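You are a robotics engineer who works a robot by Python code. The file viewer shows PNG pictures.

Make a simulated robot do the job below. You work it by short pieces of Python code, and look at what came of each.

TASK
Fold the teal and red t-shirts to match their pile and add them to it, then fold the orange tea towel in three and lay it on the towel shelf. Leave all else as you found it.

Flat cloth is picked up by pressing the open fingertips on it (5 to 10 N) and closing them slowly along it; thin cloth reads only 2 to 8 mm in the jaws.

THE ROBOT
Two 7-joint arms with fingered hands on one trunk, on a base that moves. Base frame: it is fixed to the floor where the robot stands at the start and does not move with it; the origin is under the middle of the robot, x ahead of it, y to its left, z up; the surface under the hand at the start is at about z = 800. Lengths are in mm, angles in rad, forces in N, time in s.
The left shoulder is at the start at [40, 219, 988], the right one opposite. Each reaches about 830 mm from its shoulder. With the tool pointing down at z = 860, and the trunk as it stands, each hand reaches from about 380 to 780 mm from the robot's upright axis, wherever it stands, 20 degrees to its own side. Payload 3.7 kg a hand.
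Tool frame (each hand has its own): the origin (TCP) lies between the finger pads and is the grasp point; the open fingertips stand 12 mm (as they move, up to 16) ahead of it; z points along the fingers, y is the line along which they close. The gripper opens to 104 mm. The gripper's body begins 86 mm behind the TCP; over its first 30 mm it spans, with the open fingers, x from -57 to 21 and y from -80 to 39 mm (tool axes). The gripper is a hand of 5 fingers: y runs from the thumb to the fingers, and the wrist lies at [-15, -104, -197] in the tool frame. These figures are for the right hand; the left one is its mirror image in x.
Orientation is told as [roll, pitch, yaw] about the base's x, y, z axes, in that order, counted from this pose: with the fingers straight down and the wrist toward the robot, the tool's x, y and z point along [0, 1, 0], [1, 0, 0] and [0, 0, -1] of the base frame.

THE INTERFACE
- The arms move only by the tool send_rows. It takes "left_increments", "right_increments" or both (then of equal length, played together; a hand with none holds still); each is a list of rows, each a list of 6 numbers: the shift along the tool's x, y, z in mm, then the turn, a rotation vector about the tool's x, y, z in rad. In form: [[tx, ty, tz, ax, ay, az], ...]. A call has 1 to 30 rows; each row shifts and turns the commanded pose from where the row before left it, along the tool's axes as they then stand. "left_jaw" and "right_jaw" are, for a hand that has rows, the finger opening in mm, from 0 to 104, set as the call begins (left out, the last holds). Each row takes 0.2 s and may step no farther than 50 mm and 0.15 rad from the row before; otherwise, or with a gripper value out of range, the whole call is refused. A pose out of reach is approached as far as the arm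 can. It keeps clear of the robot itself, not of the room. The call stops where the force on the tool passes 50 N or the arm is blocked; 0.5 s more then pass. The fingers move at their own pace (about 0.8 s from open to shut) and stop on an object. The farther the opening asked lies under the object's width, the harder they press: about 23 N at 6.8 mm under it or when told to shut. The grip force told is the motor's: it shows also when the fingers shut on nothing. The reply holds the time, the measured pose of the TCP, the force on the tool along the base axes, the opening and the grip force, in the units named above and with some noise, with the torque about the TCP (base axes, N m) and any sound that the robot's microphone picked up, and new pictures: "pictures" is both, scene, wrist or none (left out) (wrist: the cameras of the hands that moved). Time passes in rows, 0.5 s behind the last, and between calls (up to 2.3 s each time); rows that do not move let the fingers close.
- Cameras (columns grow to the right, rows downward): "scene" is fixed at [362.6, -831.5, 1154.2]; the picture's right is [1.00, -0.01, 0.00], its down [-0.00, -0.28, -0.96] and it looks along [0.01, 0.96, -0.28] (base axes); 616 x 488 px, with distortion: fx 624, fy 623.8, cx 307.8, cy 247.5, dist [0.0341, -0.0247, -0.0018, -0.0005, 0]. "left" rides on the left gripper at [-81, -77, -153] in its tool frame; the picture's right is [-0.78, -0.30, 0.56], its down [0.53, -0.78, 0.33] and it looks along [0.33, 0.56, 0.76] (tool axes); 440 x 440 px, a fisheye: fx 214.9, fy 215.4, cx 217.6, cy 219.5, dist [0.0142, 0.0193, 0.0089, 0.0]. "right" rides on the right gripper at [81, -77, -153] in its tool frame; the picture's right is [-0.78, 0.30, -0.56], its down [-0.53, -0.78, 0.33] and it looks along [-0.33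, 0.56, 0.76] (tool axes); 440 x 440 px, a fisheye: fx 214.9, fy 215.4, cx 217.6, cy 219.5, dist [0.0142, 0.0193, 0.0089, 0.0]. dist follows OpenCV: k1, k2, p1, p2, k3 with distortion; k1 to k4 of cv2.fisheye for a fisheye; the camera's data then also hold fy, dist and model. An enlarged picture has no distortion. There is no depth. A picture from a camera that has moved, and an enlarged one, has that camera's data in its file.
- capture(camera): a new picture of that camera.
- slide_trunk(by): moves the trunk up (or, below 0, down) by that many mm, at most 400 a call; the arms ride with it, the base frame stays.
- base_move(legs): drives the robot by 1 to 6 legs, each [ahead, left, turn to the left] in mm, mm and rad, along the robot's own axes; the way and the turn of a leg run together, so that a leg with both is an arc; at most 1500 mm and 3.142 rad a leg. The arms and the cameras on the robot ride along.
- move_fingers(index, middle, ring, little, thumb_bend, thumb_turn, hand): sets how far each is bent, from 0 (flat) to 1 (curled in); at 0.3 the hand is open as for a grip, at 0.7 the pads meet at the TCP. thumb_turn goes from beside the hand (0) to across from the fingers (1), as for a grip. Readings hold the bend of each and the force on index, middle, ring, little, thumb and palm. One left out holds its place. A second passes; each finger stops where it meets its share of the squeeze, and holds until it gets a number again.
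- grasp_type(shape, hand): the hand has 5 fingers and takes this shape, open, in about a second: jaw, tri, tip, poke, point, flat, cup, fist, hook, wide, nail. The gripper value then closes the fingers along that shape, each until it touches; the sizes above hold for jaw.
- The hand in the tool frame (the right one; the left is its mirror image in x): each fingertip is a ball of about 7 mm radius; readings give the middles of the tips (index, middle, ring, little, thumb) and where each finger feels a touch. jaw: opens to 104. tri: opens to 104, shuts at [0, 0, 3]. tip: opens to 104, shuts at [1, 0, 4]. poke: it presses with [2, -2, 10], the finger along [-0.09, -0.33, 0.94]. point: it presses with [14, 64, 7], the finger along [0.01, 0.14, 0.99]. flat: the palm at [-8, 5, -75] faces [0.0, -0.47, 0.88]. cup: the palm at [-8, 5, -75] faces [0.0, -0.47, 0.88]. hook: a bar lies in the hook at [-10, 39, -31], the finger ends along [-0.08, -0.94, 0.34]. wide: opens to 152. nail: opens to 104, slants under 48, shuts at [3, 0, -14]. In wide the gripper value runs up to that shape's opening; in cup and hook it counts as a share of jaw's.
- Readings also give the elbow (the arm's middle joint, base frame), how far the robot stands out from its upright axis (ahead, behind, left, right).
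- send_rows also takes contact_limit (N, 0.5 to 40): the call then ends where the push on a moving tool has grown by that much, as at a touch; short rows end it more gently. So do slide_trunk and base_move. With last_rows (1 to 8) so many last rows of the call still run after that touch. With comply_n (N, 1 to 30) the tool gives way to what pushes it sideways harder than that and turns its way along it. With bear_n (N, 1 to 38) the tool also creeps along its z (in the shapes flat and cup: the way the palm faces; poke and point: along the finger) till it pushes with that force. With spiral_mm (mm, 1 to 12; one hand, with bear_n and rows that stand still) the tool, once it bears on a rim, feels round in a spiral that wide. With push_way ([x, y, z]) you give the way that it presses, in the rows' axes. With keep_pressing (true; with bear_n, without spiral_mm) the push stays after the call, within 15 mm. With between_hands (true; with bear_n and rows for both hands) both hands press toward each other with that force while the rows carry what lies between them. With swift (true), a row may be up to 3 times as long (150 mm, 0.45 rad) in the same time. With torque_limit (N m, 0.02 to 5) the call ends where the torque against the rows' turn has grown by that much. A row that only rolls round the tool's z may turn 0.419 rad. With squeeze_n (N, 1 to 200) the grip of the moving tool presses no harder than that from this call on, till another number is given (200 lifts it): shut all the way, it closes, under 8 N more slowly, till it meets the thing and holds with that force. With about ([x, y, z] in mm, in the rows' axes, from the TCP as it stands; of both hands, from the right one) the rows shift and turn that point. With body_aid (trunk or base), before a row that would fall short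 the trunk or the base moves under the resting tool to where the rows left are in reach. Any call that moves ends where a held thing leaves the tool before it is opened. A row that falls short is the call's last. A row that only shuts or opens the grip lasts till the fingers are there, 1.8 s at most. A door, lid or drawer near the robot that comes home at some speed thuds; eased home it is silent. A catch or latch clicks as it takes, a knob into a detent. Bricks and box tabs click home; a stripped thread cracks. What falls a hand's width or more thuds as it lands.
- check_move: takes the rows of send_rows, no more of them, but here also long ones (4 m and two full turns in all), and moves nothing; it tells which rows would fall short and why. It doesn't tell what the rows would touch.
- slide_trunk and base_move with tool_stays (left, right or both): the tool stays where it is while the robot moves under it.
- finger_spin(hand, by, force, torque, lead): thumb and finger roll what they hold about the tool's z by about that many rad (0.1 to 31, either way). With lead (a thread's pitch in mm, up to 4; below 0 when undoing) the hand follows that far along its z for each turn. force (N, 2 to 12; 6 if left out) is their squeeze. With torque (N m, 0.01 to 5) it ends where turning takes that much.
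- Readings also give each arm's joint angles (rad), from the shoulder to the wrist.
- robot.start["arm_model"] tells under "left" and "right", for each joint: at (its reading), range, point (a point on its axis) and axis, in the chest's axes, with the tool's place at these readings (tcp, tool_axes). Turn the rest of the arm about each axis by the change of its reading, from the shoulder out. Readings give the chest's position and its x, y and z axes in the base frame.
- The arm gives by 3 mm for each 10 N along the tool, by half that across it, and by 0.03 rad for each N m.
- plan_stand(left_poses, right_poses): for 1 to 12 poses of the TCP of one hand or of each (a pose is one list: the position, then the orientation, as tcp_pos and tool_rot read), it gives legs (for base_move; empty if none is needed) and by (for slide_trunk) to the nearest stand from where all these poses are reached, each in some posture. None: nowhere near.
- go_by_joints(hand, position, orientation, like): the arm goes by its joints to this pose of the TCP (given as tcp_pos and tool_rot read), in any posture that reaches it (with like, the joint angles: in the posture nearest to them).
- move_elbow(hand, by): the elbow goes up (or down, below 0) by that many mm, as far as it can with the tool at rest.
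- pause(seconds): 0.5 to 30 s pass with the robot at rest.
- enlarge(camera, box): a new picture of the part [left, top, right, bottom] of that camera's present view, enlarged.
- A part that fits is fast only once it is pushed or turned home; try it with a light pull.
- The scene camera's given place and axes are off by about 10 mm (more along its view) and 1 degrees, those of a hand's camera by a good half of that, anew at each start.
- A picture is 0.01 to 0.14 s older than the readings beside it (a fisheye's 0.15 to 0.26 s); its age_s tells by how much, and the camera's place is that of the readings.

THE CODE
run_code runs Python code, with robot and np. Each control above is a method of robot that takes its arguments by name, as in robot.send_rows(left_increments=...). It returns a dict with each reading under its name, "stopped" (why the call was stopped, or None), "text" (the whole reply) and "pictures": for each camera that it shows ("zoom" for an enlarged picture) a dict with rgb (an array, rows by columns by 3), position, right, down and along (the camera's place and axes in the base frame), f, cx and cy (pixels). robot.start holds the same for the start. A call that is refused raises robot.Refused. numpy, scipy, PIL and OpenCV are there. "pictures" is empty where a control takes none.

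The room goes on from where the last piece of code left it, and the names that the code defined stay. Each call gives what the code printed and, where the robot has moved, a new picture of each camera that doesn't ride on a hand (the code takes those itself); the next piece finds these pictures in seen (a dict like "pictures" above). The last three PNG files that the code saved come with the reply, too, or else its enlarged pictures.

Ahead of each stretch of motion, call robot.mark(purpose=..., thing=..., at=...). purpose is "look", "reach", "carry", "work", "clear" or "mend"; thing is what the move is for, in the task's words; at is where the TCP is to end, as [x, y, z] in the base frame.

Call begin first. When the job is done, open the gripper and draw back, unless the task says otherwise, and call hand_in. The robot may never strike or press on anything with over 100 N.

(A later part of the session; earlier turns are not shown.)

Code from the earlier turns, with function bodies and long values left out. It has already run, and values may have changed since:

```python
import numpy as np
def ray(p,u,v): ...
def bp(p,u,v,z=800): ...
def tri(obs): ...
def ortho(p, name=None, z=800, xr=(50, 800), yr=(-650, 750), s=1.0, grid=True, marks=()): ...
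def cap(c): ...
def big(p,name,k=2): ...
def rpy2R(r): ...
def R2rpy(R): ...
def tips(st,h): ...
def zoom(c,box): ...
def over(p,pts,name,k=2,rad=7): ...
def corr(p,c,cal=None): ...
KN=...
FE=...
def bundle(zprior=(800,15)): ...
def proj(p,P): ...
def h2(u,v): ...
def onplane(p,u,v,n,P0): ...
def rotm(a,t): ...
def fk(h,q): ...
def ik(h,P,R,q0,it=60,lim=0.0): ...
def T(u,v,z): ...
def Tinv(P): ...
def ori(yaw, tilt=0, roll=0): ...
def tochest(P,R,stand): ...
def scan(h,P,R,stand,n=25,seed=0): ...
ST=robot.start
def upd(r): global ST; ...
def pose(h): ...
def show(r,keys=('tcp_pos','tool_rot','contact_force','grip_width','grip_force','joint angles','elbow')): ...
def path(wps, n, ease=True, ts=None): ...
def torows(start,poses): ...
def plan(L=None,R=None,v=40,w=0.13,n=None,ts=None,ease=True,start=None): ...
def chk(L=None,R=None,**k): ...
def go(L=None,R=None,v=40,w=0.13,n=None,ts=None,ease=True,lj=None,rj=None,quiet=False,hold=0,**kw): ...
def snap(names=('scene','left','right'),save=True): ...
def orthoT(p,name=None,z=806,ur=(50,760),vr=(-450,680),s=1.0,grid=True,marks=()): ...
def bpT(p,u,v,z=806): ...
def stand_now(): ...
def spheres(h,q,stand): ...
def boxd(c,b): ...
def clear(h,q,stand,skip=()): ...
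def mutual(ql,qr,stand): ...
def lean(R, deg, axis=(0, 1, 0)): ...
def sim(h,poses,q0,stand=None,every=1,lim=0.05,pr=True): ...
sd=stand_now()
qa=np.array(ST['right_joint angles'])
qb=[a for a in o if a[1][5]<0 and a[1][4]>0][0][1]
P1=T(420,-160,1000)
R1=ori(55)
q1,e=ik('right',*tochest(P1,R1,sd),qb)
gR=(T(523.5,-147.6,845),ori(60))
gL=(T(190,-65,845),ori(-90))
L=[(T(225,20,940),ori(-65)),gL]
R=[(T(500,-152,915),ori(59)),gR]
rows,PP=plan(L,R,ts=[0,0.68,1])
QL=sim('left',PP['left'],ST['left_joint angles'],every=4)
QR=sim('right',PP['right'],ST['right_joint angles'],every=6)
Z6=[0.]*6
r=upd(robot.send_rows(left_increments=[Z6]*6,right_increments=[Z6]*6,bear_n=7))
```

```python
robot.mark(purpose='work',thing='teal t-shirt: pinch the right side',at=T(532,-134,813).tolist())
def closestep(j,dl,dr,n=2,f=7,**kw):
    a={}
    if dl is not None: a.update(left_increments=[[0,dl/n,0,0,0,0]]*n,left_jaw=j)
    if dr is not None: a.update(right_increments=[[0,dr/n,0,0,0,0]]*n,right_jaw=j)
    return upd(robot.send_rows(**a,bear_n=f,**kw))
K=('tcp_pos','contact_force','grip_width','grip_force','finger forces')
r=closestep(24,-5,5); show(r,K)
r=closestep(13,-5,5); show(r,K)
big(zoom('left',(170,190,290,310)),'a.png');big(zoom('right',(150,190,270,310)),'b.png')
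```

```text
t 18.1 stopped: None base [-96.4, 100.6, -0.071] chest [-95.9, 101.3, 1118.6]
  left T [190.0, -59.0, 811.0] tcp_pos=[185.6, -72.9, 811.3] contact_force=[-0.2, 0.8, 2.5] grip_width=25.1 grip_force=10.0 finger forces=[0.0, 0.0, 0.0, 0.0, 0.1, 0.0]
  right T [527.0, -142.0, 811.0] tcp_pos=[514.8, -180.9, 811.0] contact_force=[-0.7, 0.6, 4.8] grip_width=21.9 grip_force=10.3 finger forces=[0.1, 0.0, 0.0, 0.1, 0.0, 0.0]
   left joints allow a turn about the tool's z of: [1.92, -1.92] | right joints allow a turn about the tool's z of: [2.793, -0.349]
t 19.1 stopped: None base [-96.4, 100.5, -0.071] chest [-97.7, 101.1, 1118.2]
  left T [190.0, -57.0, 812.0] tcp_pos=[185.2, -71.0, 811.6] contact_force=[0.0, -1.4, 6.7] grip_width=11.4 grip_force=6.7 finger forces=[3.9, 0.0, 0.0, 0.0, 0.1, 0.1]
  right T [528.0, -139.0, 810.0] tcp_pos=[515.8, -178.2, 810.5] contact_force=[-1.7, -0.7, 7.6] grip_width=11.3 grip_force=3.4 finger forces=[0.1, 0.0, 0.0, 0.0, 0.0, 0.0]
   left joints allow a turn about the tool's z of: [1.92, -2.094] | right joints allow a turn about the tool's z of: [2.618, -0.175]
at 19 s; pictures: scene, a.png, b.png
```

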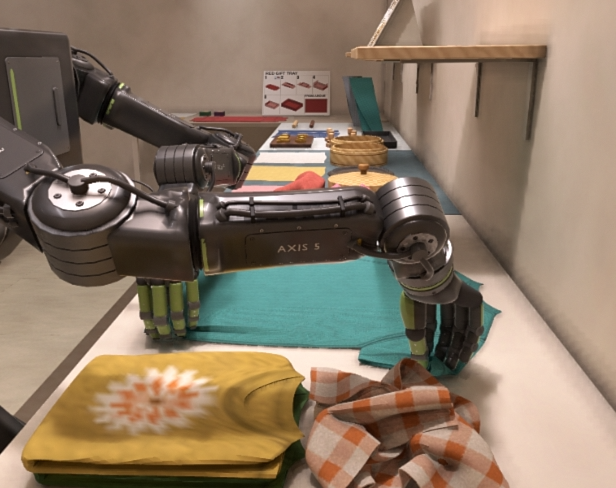

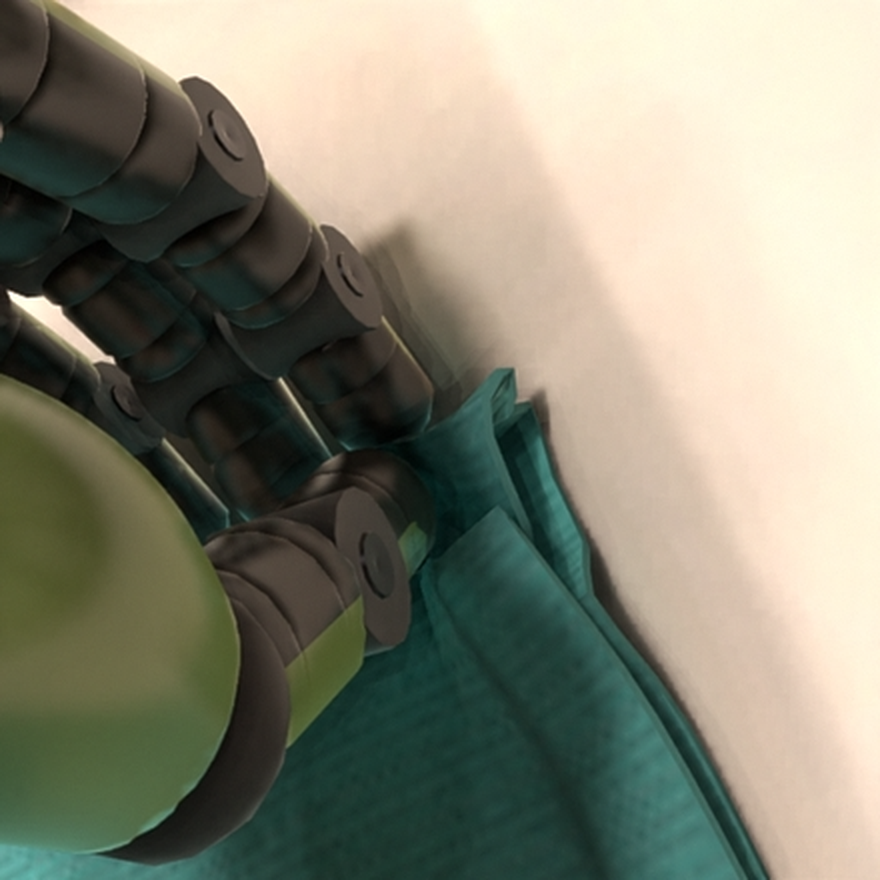

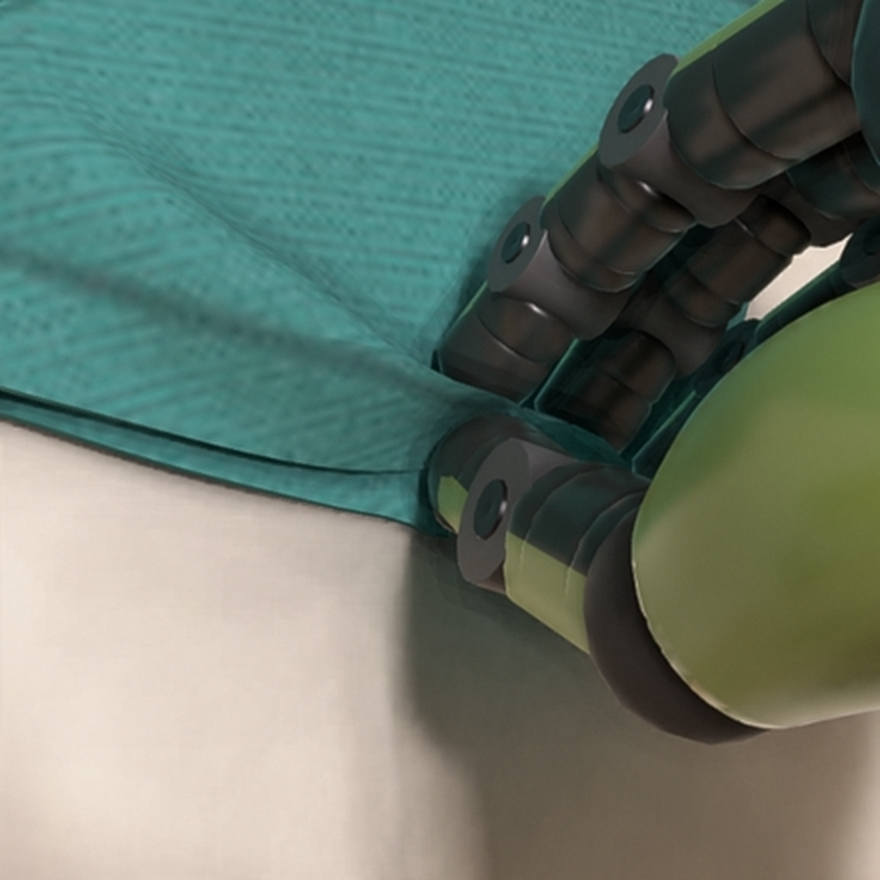

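```python
r=closestep(0,-3,3,n=3); show(r,K)
robot.mark(purpose='work',thing='teal t-shirt: fold the right side in',at=T(532,134,830).tolist())
L=[(T(190,-48,830),ori(-90)),(T(190,-20,855),ori(-90))]; R=[(T(531,-122,848),ori(62)),(T(532,-55,900),lean(ori(68),-8))]
go(L,R,v=22,ts=[0,0.35,1])
print(ST['left_finger forces'],ST['right_finger forces'])
big(zoom('left',(120,130,400,410)),'a.png');big(zoom('right',(40,130,320,410)),'b.png')
```

```text
t 20.5 stopped: None base [-96.4, 100.6, -0.071] chest [-97.3, 101.4, 1118.1]
  left T [191.0, -53.0, 812.0] tcp_pos=[186.9, -67.1, 811.9] contact_force=[-1.2, 0.3, 8.4] grip_width=2.9 grip_force=22.3 finger forces=[4.1, 0.2, 0.0, 0.0, 0.0, 0.1]
  right T [530.0, -137.0, 813.0] tcp_pos=[518.4, -175.6, 812.9] contact_force=[0.9, -1.1, 6.1] grip_width=4.8 grip_force=23.1 finger forces=[0.0, 0.0, 0.0, 0.0, 0.1, 0.0]
   left joints allow a turn about the tool's z of: [1.92, -1.396] | right joints allow a turn about the tool's z of: [2.618, -0.349]
t 22.9 stopped: None base [-96.4, 100.6, -0.071] chest [-95.8, 100.0, 1117.9]
  left T [190.0, -19.0, 851.0] tcp_pos=[187.8, -32.7, 851.4] tool_rot=[0.0, 0.005, -1.649] contact_force=[-0.6, 0.9, 0.5] grip_width=0.0 grip_force=23.7 joint angles=[1.148, 0.246, -1.407, 2.016, 1.138, -1.154, 0.127] elbow=[248.7, 354.4, 991.5]
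  right T [532.0, -54.0, 894.0] tcp_pos=[526.3, -93.0, 894.2] tool_rot=[-0.129, -0.05, 1.118] contact_force=[0.6, 0.1, 0.4] grip_width=0.1 grip_force=22.7 joint angles=[1.22, 0.489, -0.935, 1.077, 1.468, -1.22, -0.827] elbow=[187.8, -273.0, 1030.2]
   left joints allow a turn about the tool's z of: [2.618, -2.618] | right joints allow a turn about the tool's z of: [2.967, -0.524]
[0.0, 0.0, 0.0, 0.1, 0.1, 0.1] [0.0, 0.0, 0.0, 0.1, 0.1, 0.0]
at 24 s; pictures: scene, a.png, b.png
```

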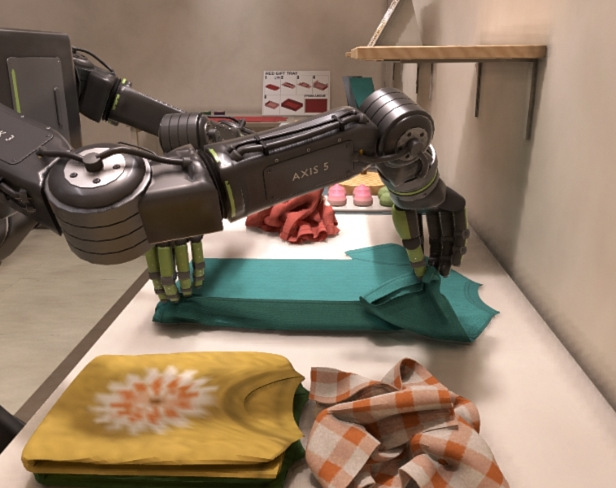

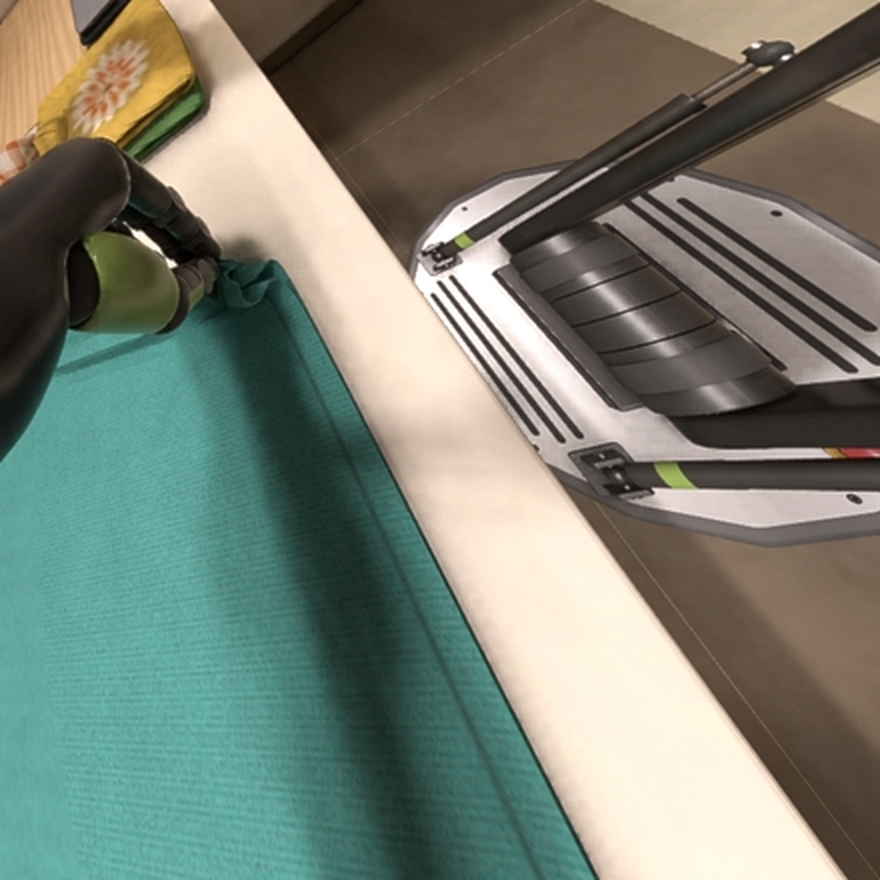

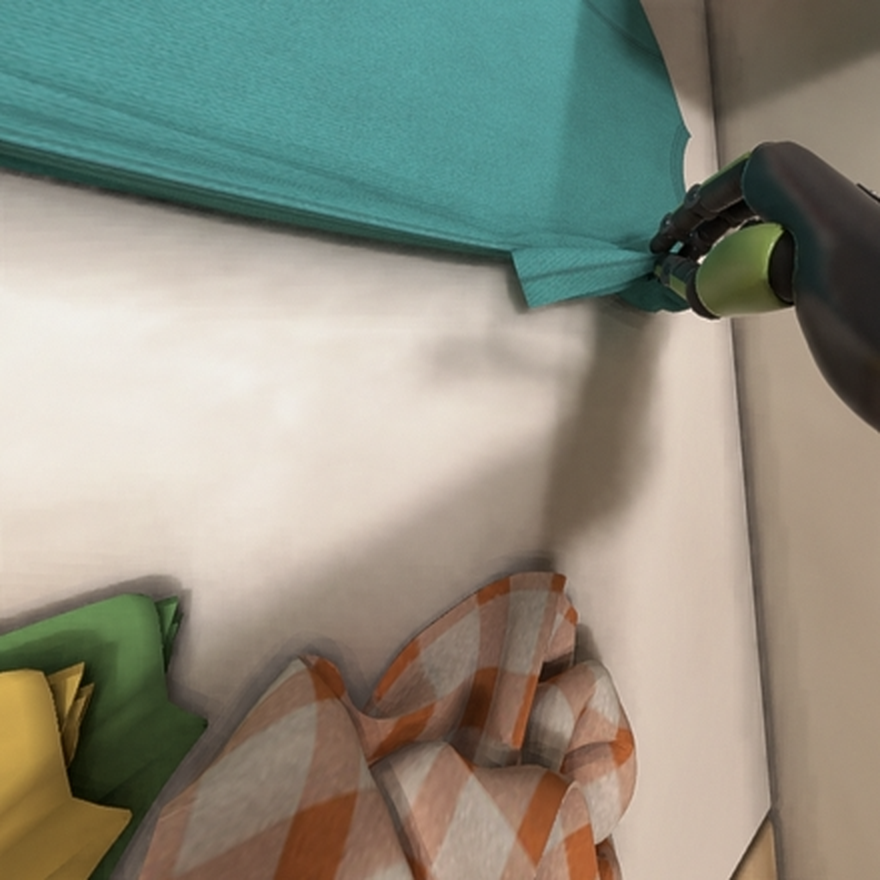

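```python
L=[(T(190,15,862),ori(-90)),(T(190,42,848),ori(-90)),(T(190,54,830),ori(-90))]
R=[(T(532,20,925),lean(ori(78),-14)),(T(532,95,888),lean(ori(88),-20)),(T(532,132,834),lean(ori(95),-22))]
r=chk(L,R,v=30,ts=[0,1,2,3])
if 'short' not in r['text']:
    go(L,R,v=30,ts=[0,1,2,3])
    V=snap(save=False); orthoT(V['right'],'a.png',z=810); orthoT(V['left'],'b.png',z=810); big(zoom('scene',(120,200,520,400)),'c.png')
```

```text
12 rows; every row is in reach
left fingertips at the last pose, as now bent (base frame): [[190.0, 27.0, 825.0], [205.0, 31.0, 825.0], [221.0, 37.0, 830.0], [235.0, 33.0, 842.0], [194.0, 38.0, 830.0]]
right fingertips at the last pose, as now bent (base frame): [[535.0, 99.0, 827.0], [552.0, 97.0, 835.0], [566.0, 93.0, 843.0], [576.0, 96.0, 861.0], [541.0, 88.0, 833.0]]
t 28.9 stopped: None base [-96.4, 100.6, -0.071] chest [-95.6, 101.9, 1116.9]
  left T [189.0, 53.0, 831.0] tcp_pos=[192.2, 39.1, 831.1] tool_rot=[0.001, 0.007, -1.642] contact_force=[-0.1, 1.5, -0.1] grip_width=0.0 grip_force=22.2 joint angles=[1.086, 0.492, -1.4, 2.162, 1.152, -1.105, 0.035] elbow=[223.2, 431.9, 985.8]
  right T [532.0, 130.0, 835.0] tcp_pos=[540.2, 90.4, 834.6] tool_rot=[-0.382, 0.031, 1.569] contact_force=[0.3, -0.4, -0.3] grip_width=0.1 grip_force=23.5 joint angles=[1.204, 0.096, -1.065, 0.867, 1.37, -1.052, -1.216] elbow=[225.0, -156.8, 1014.5]
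   left joints allow a turn about the tool's z of: [2.443, -1.396] | right joints allow a turn about the tool's z of: [1.745, -0.349]
at 29 s; pictures: scene, a.png, b.png, c.png
```

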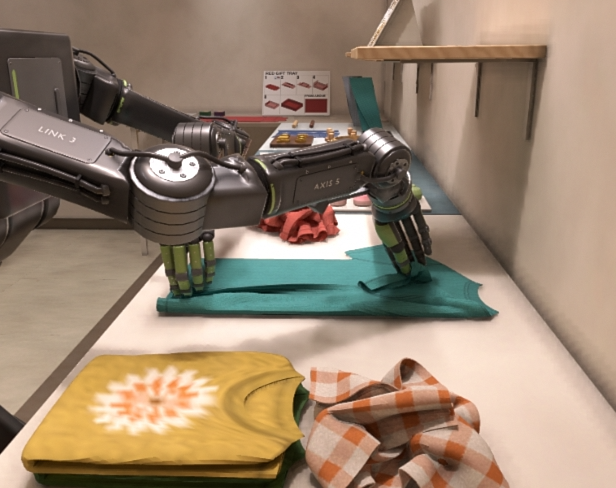

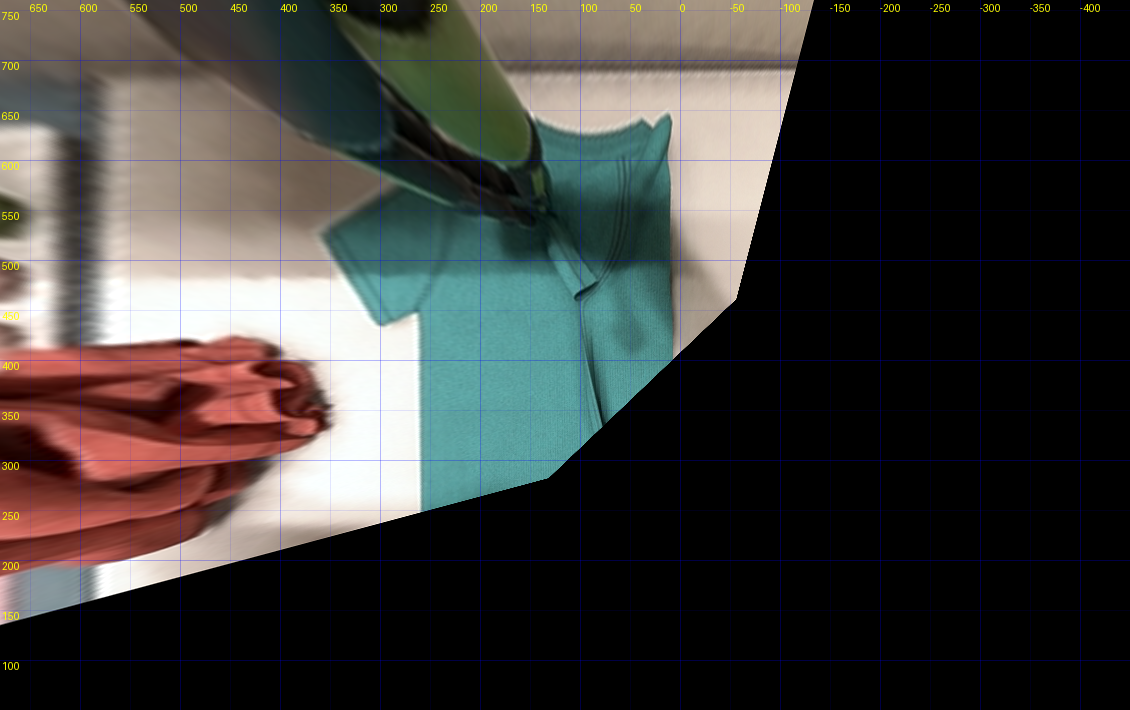

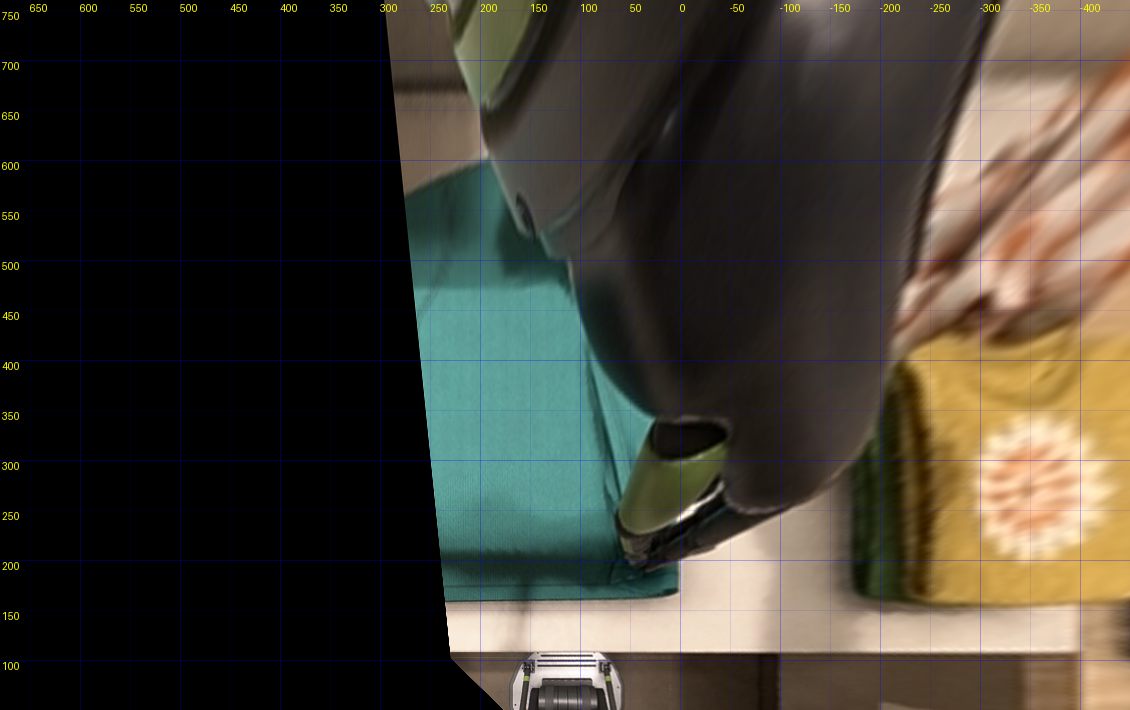

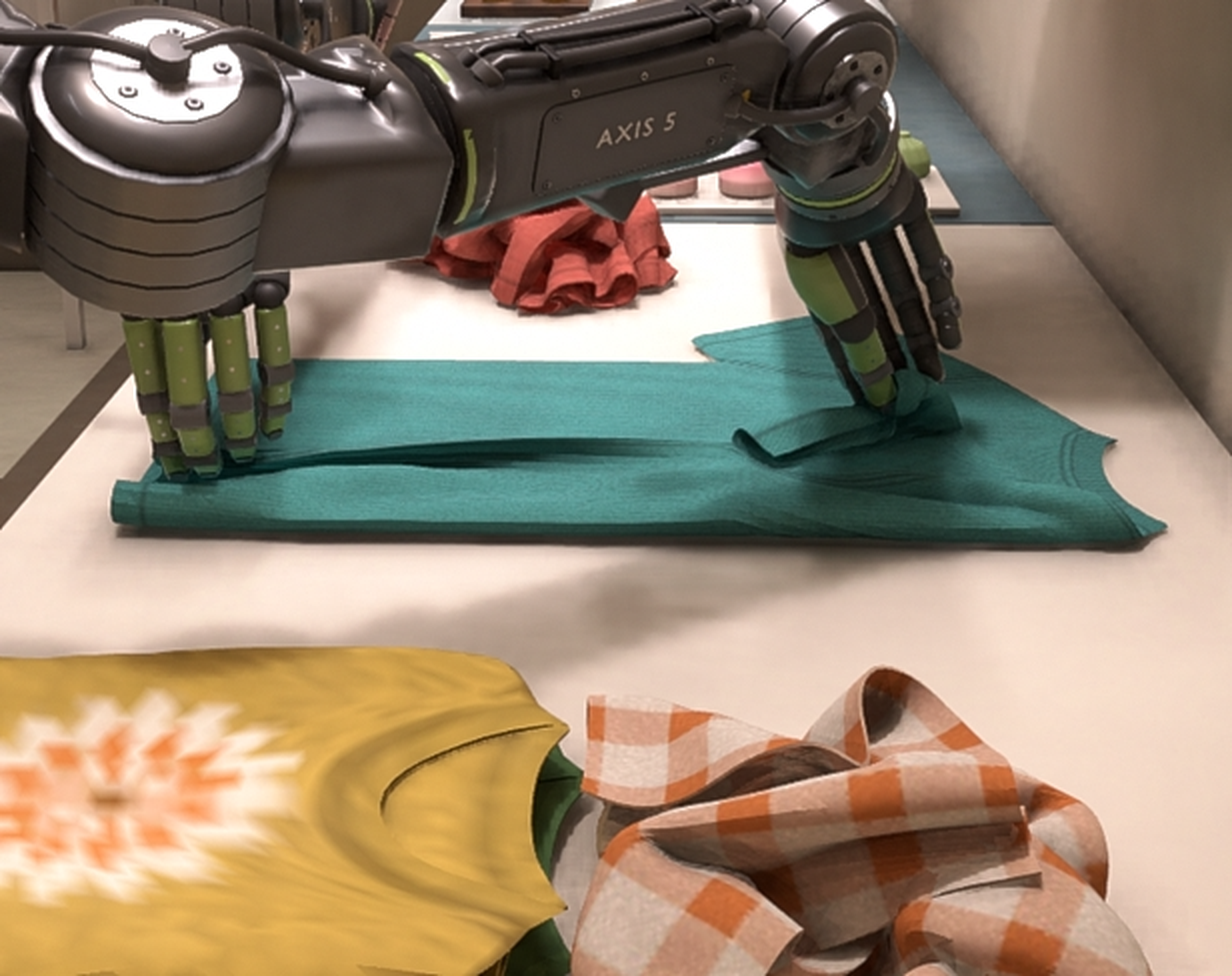

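```python
robot.mark(purpose='clear',thing='teal t-shirt',at=T(480,150,920).tolist())
L=[(T(190,59,832),ori(-90)),(T(192,78,850),ori(-90)),(T(215,150,930),ori(-80))]
R=[(T(532,137,836),lean(ori(95),-22)),(T(528,152,855),lean(ori(95),-22)),(T(460,130,930),lean(ori(90),-12))]
go(L,R,v=30,ts=[0,1.3,2.2,4],lj=36,rj=36)
V=snap(save=False); orthoT(V['right'],'a.png',z=803); orthoT(V['left'],'b.png',z=803); big(zoom('scene',(120,200,520,400)),'c.png')
```

```text
t 32.6 stopped: None base [-96.4, 100.6, -0.071] chest [-95.0, 103.7, 1118.7]
  left T [217.0, 152.0, 930.0] tcp_pos=[227.6, 135.3, 929.5] tool_rot=[0.001, -0.001, -1.47] contact_force=[0.6, 0.0, 0.2] grip_width=36.6 grip_force=0.1 joint angles=[1.241, 0.822, -1.166, 2.314, 1.484, -1.19, 0.044] elbow=[191.2, 523.5, 1051.8]
  right T [461.0, 131.0, 929.0] tcp_pos=[469.4, 96.4, 929.1] tool_rot=[-0.21, 0.006, 1.503] contact_force=[-0.4, 0.4, -1.2] grip_width=35.9 grip_force=0.0 joint angles=[1.297, 0.225, -1.051, 1.239, 1.422, -1.278, -0.768] elbow=[226.6, -195.3, 1044.2]
   left joints allow a turn about the tool's z of: [3.491, -0.698] | right joints allow a turn about the tool's z of: [2.269, -0.873]
at 33 s; pictures: scene, a.png, b.png, c.png
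```

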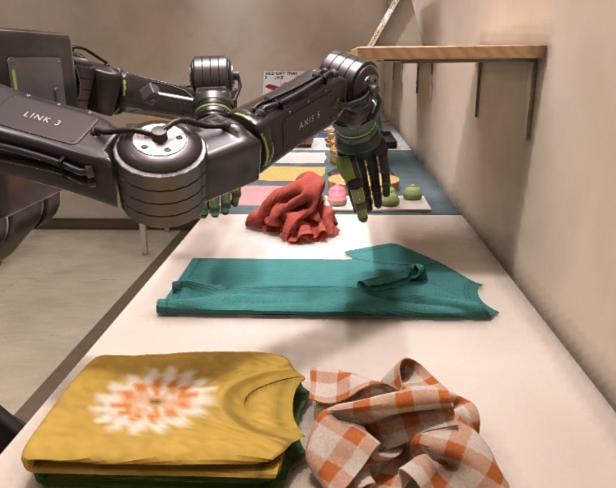

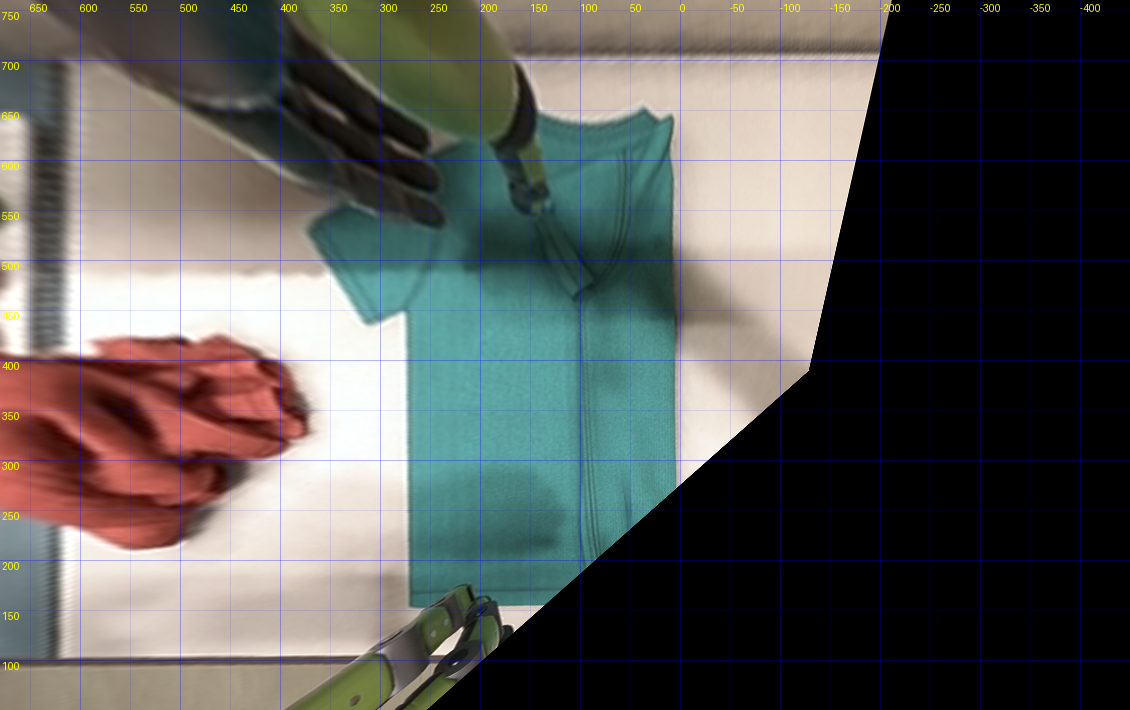

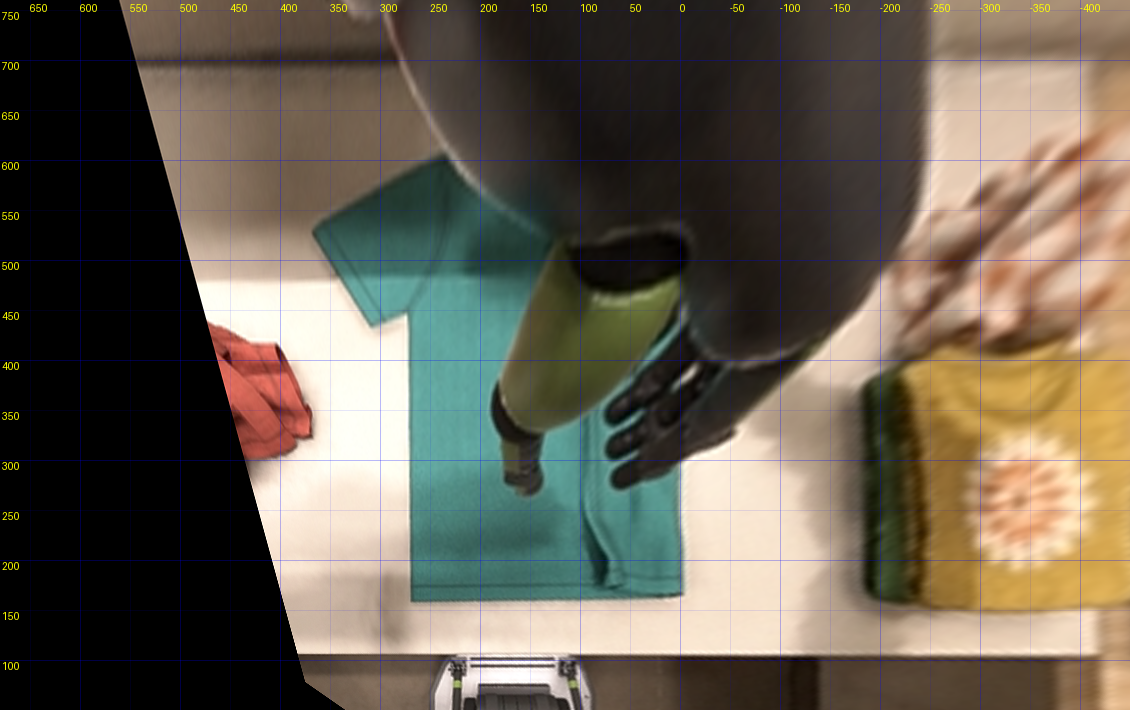

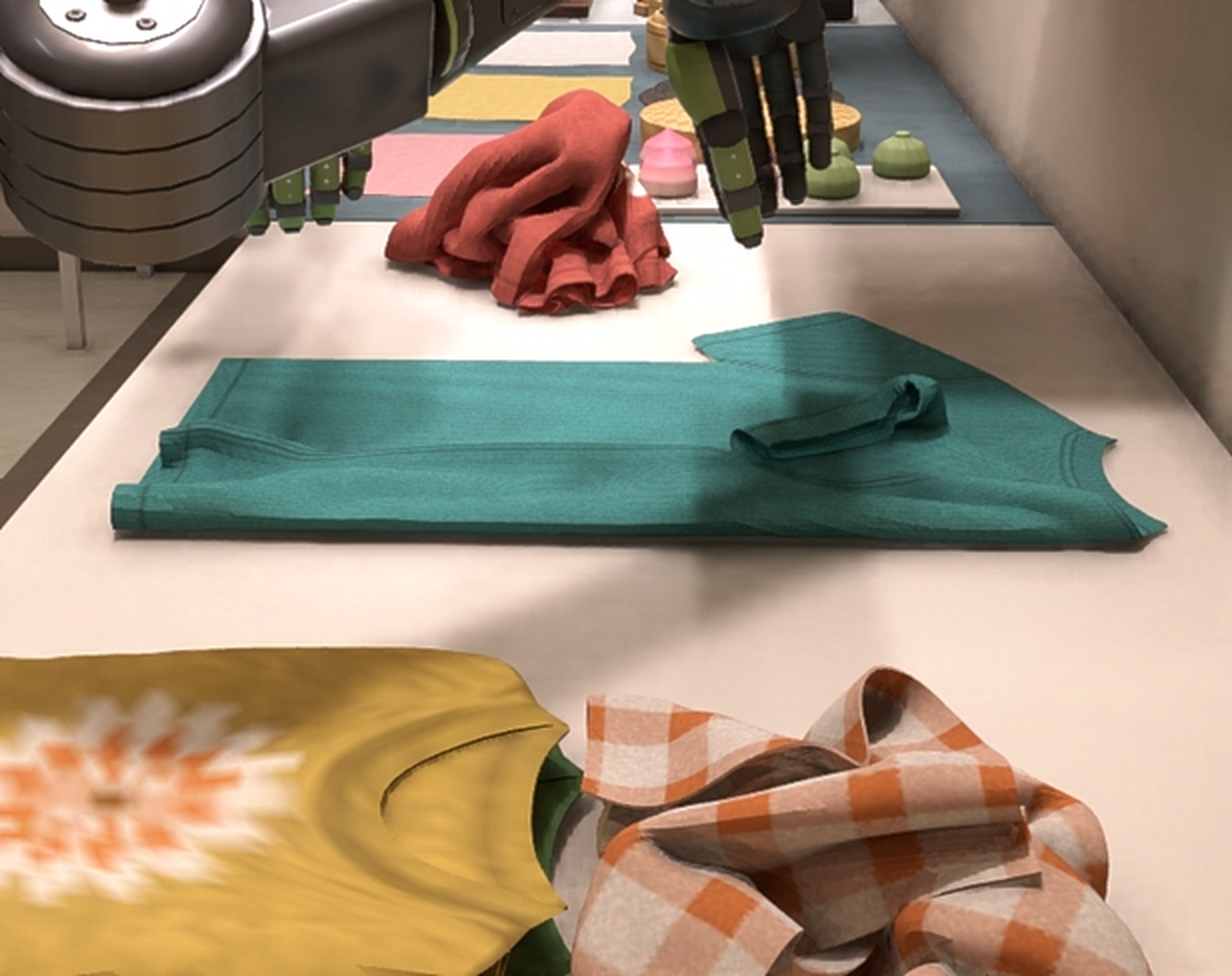

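```python
ZS4=zoom('scene',(140,220,510,345)); ZL4=zoom('left',(0,0,440,440)); ZR4=zoom('right',(0,0,440,440))
big(ZS4,'a.png');big(ZL4,'b.png',3);big(ZR4,'c.png',3)
```

```text
at 33 s; pictures: a.png, b.png, c.png
```

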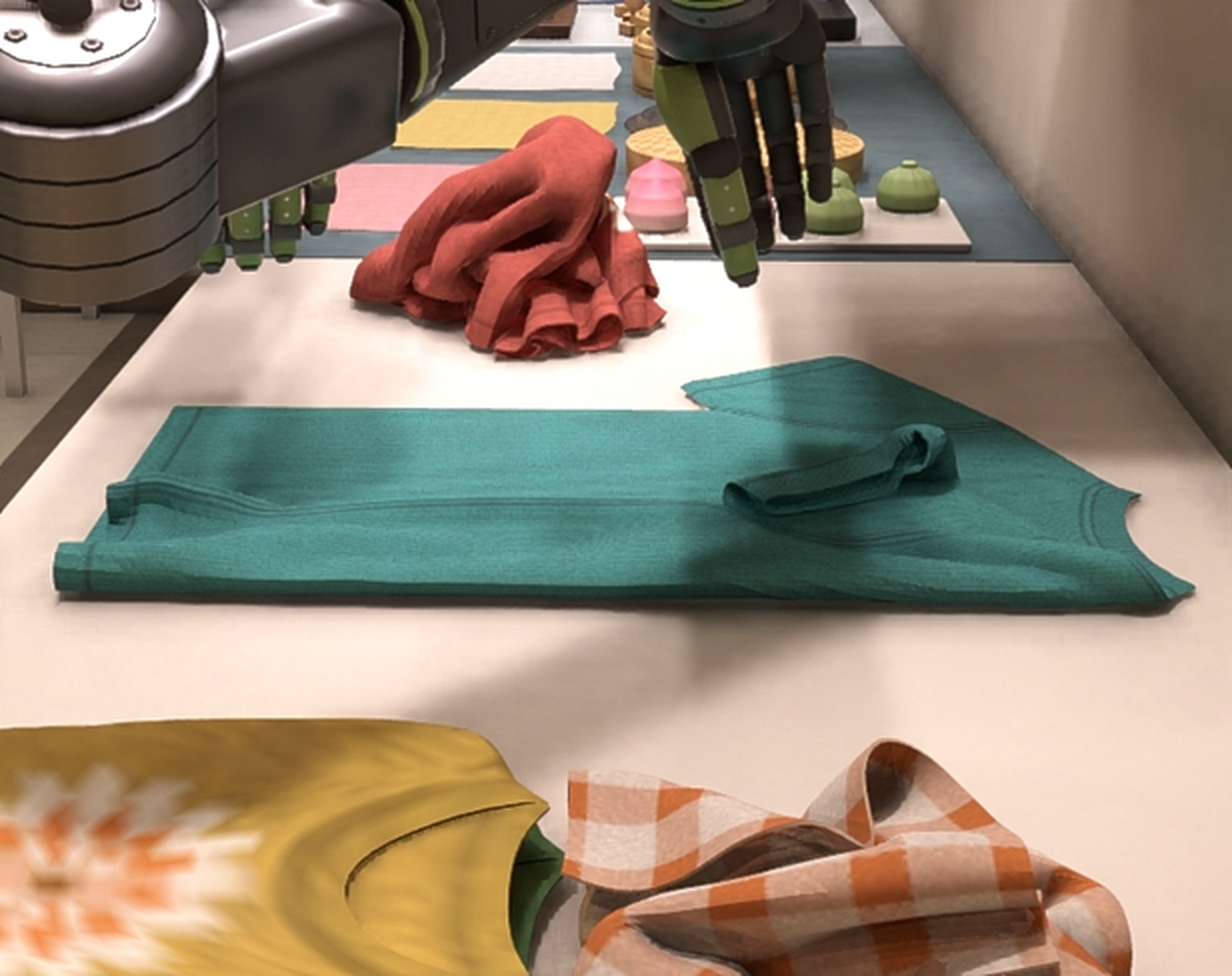

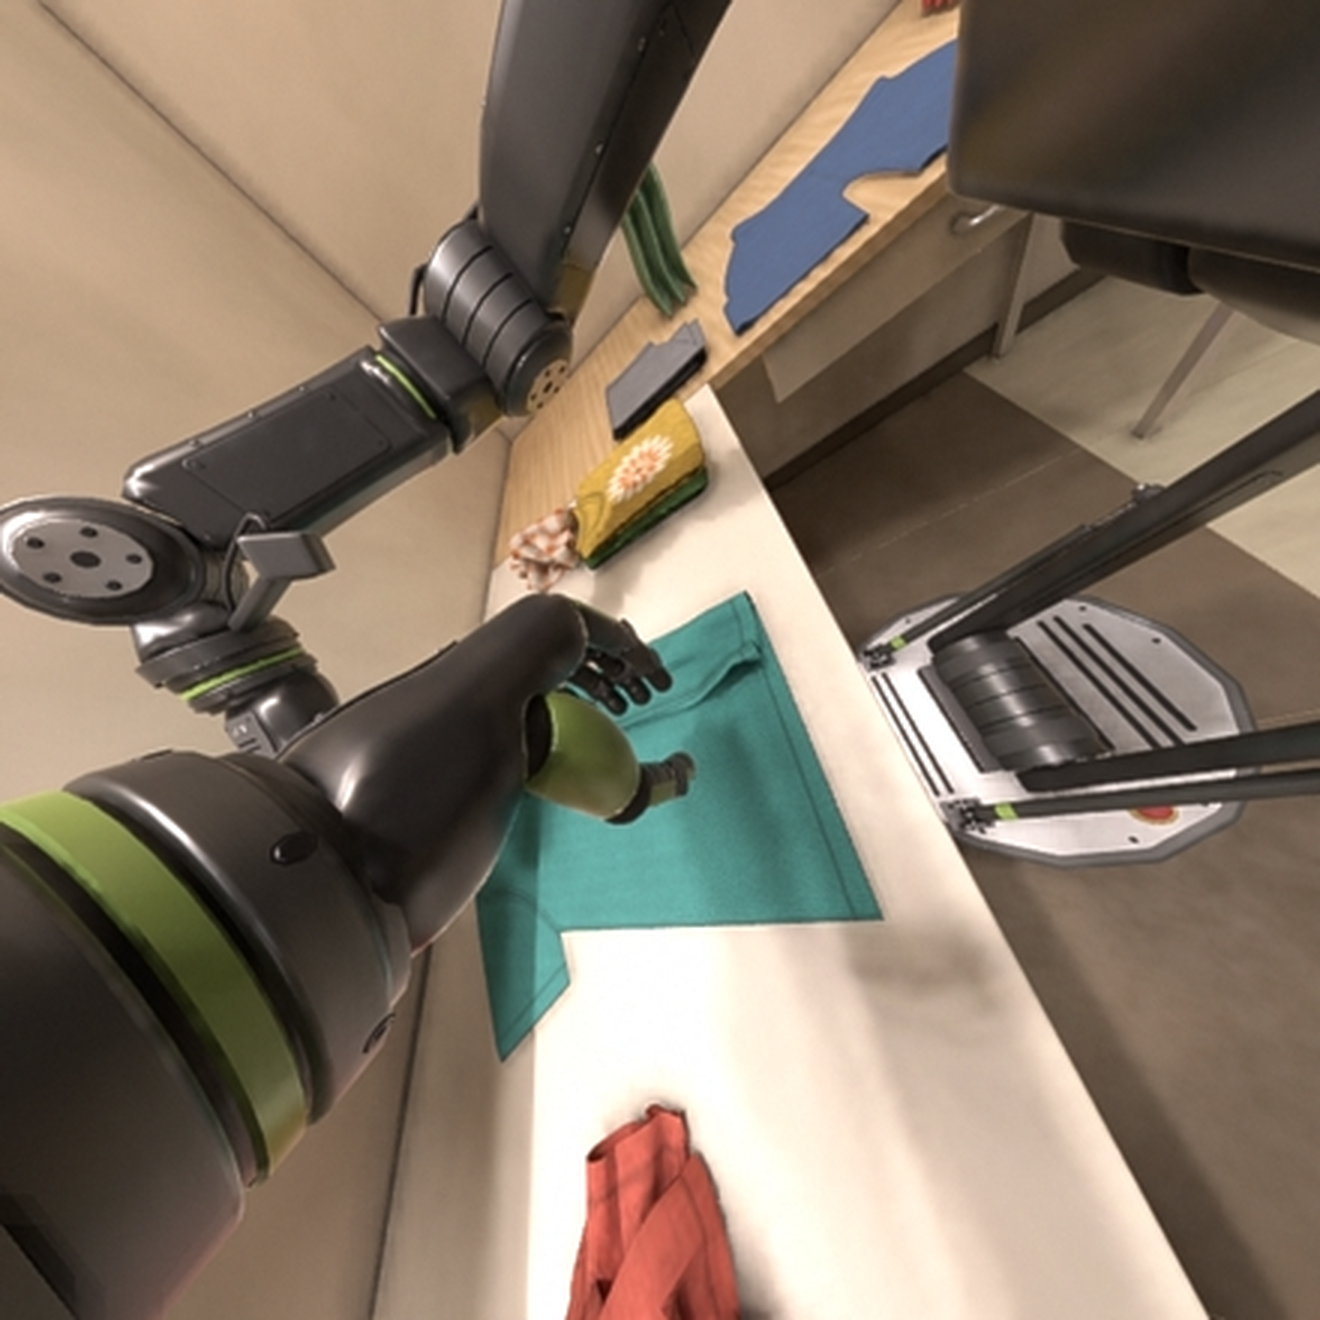

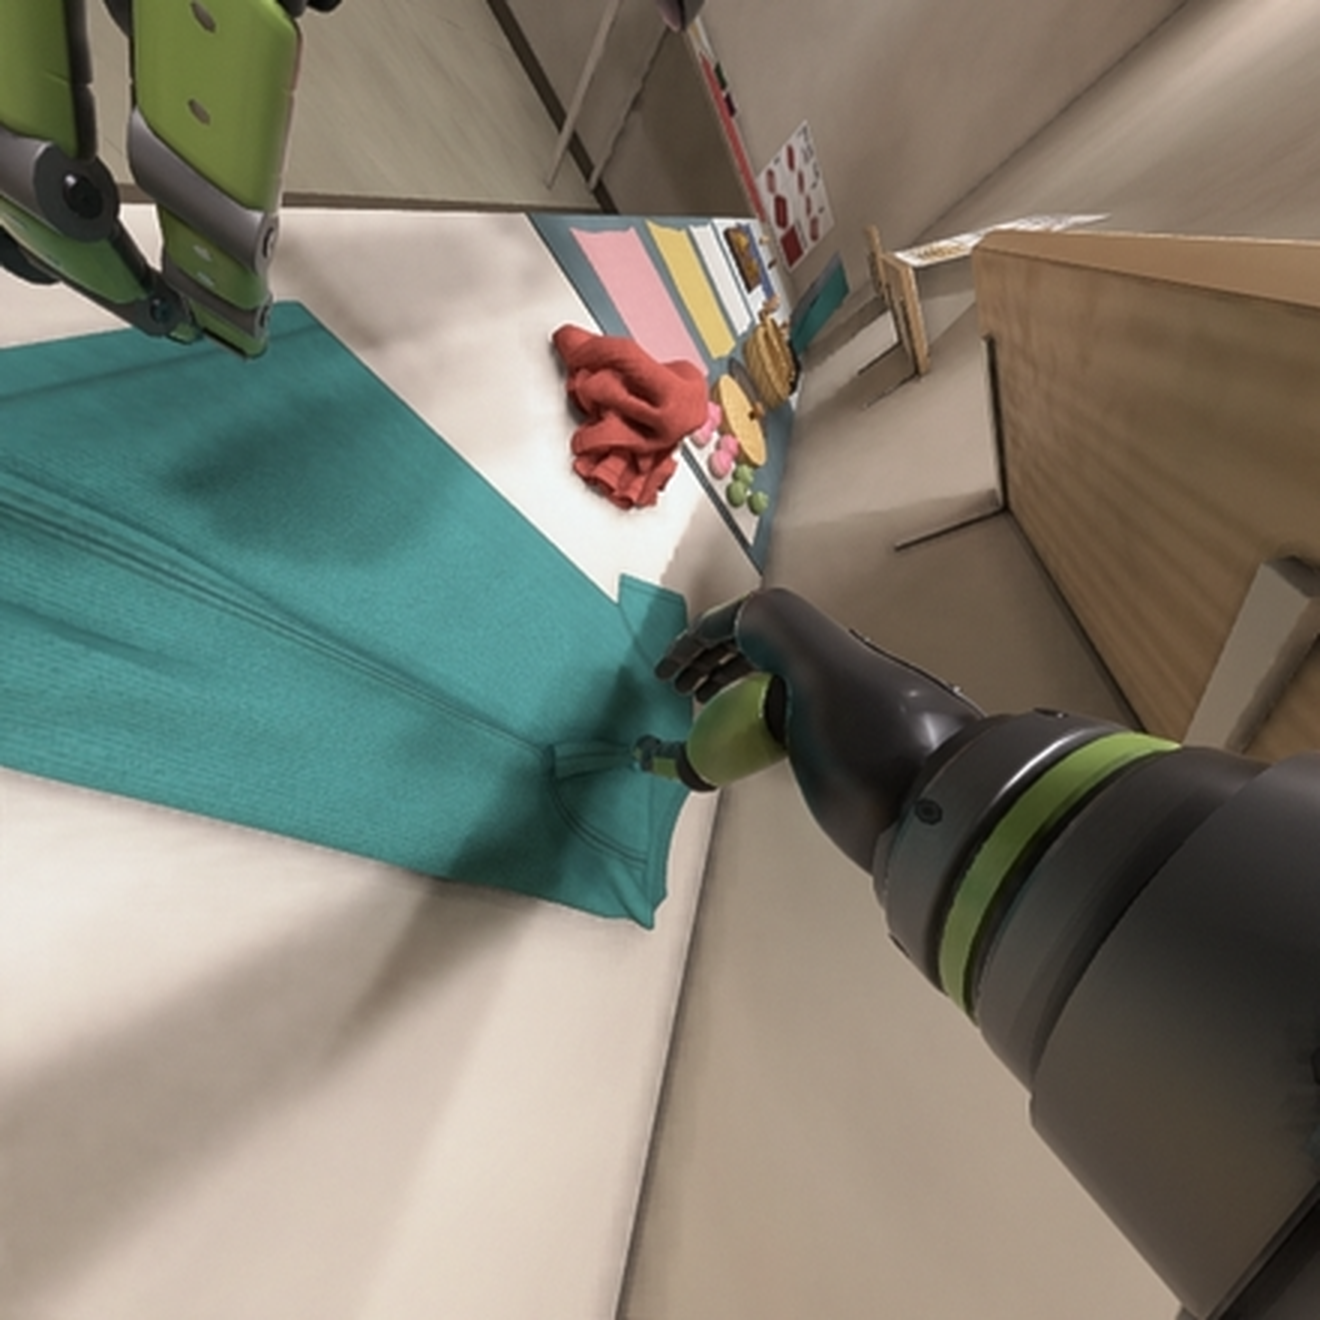

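```python
def h3(u,v): return (u/3-.5,v/3-.5)
FE.update({'hemL':([(ZS4,'scene',h2(174,406)),(ZL4,'left',h3(884,919)),(ZR4,'right',h3(301,303))],2),
 'pitL2':([(ZS4,'scene',h2(712,410)),(ZL4,'left',h3(561,931)),(ZR4,'right',h3(618,603))],2),
 'slL2':([(ZS4,'scene',h2(681,387)),(ZL4,'left',h3(570,985)),(ZR4,'right',h3(621,574))],3),
 'tipL2':([(ZS4,'scene',h2(840,356)),(ZL4,'left',h3(502,1063)),(ZR4,'right',h3(685,597))],4),
 'tabFL':([(ZS4,'scene',h2(1070,262)),(ZR4,'right',h3(761,575))],0),
 'shc':([(ZS4,'scene',h2(1196,590)),(ZR4,'right',h3(652,929))],None)})
FE['flower'][0].append((ZL4,'left',h3(640,468)))
KN+= [(ZS4,'scene',h2(742,270),tips(ST,'right')[4],2),(ZS4,'scene',h2(248,258),tips(ST,'left')[1],2)]
PT=bundle(zprior=(801.3,0.7))
for k,v in PT.items(): print(k,np.round(Tinv(v)))
ZT=801.5
q=corr(ZS4,'scene');r4=corr(ZR4,'right')
for a,b in [((728,492),(553,746)),((766,516),(556,778))]:
    X,e=tri([(q,*h2(*a)),(r4,*h3(*b))]);print(np.round(Tinv(X)),e)
for z in (810,820,830): print(z,[bpT(q,*a,z).tolist() for a in [(925,428),(957,477),(890,490),(120,485)]])
```

```text
kn scene [-0.  -1.1]
kn scene [ 0.6 -0.1]
kn scene [-0.6 -0.7]
kn scene [-0.7  0.2]
kn left [-0.2  1.6]
kn left [0.9 1. ]
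kn left [-0.1  0.4]
kn left [-2.3 -0.6]
kn right [-0.6  0.7]
kn right [-1.2  0.3]
kn right [-1.1  0.8]
kn right [ 0.5 -1.5]
kn scene [ 0.7 -0. ]
kn scene [ 1.1 -0.4]
colL scene [ 0.3 -0.3] [675. 109. 804.]
colL left [1.1 0.5] [675. 109. 804.]
colL right [ 0.  -0.4] [675. 109. 804.]
colR scene [ 1.  -0.5] [668.  -4. 803.]
colR left [ 0.7 -0. ] [668.  -4. 803.]
colR right [-0.6 -0. ] [668.  -4. 803.]
shR scene [-1.  -0.2] [615. -98. 803.]
shR left [-0.4 -0.3] [615. -98. 803.]
shR right [ 0.6 -0. ] [615. -98. 803.]
pitR scene [-0.  -0.1] [ 450. -118.  804.]
pitR right [0.7 0.3] [ 450. -118.  804.]
pitR right [-0.6 -0.3] [ 450. -118.  804.]
slR scene [0.5 0.4] [ 432. -151.  805.]
slR right [-0.1  0.1] [ 432. -151.  805.]
slR right [-0.2  0.1] [ 432. -151.  805.]
pitL scene [-0.4 -0. ] [476. 252. 804.]
pitL left [-0.1 -0.4] [476. 252. 804.]
ycL scene [0.5 0. ] [ 371. -247.  831.]
ycL right [-0.1  0.3] [ 371. -247.  831.]
ycR scene [-0. -0.] [ 368. -353.  829.]
ycR right [ 0. -0.] [ 368. -353.  829.]
flower scene [-1.4  0.2] [ 222. -294.  834.]
flower right [-0.2 -0.2] [ 222. -294.  834.]
flower left [-0.8  0.1] [ 222. -294.  834.]
tw scene [0.8 0.1] [ 378. -246.  842.]
tw right [-0.2  0.4] [ 378. -246.  842.]
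brk scene [ 0.  -0.4] [ 729.  139. 1030.]
brk left [0.3 0.2] [ 729.  139. 1030.]
hemL scene [0.1 0.1] [175. 257. 805.]
hemL left [ 0.9 -0.8] [175. 257. 805.]
hemL right [0.4 0.1] [175. 257. 805.]
pitL2 scene [-0.9  0.2] [471. 242. 803.]
pitL2 left [-0.7  0.7] [471. 242. 803.]
pitL2 right [-0.8  1.3] [471. 242. 803.]
slL2 scene [0.6 0.2] [459. 282. 804.]
slL2 left [ 0.2 -0.3] [459. 282. 804.]
slL2 right [ 0.4 -0.9] [459. 282. 804.]
tipL2 scene [ 2.1 -0. ] [559. 335. 806.]
tipL2 left [-0.3 -0.2] [559. 335. 806.]
tipL2 right [-2.1 -1.9] [559. 335. 806.]
tabFL scene [-0.9 -0.3] [760. 586. 798.]
tabFL right [0.9 0.5] [760. 586. 798.]
shc scene [-2.4  3.4] [645. -42. 810.]
shc right [4.3 0.3] [645. -42. 810.]
{'scene': array([-3.3170e+00,  1.2000e-02, -1.2842e+01, -1.5000e-02,  1.3000e-02,
        9.0000e-03]), 'left': array([-8.9000e-02, -2.6140e+00,  1.0267e+01, -1.2000e-02, -9.0000e-03,
       -4.0000e-03]), 'right': array([ 1.380e-01,  1.932e+00, -7.483e+00, -1.400e-02,  6.000e-03,
       -1.100e-02])} table 800.9713415640359
colL [665. 159. 804.]
colR [666.  45. 803.]
shR [620. -52. 803.]
pitR [457. -84. 804.]
slR [ 442. -119.  805.]
pitL [456. 286. 804.]
ycL [ 389. -219.  831.]
ycR [ 393. -325.  829.]
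flower [ 243. -277.  834.]
tw [ 396. -218.  842.]
brk [ 717.  193. 1030.]
hemL [156. 270. 805.]
pitL2 [452. 277. 803.]
slL2 [436. 315. 804.]
tipL2 [533. 376. 806.]
tabFL [715. 641. 798.]
shc [646.   6. 810.]
[456. 103. 820.] [array([ 0.7, -0.4]), array([-0.3, -0.1])]
[473.  83. 816.] [array([ 1.1, -0.6]), array([-0.5, -0.1])]
810 [[562.7, 228.6, 810.0], [569.1, 153.3, 810.0], [534.5, 133.8, 810.0], [161.1, 129.1, 810.0]]
820 [[558.6, 198.6, 820.0], [564.8, 125.4, 820.0], [531.2, 106.5, 820.0], [168.6, 101.9, 820.0]]
830 [[554.5, 168.6, 830.0], [560.6, 97.6, 830.0], [527.9, 79.2, 830.0], [176.0, 74.8, 830.0]]
at 33 s; pictures: none, as the robot has not moved
```

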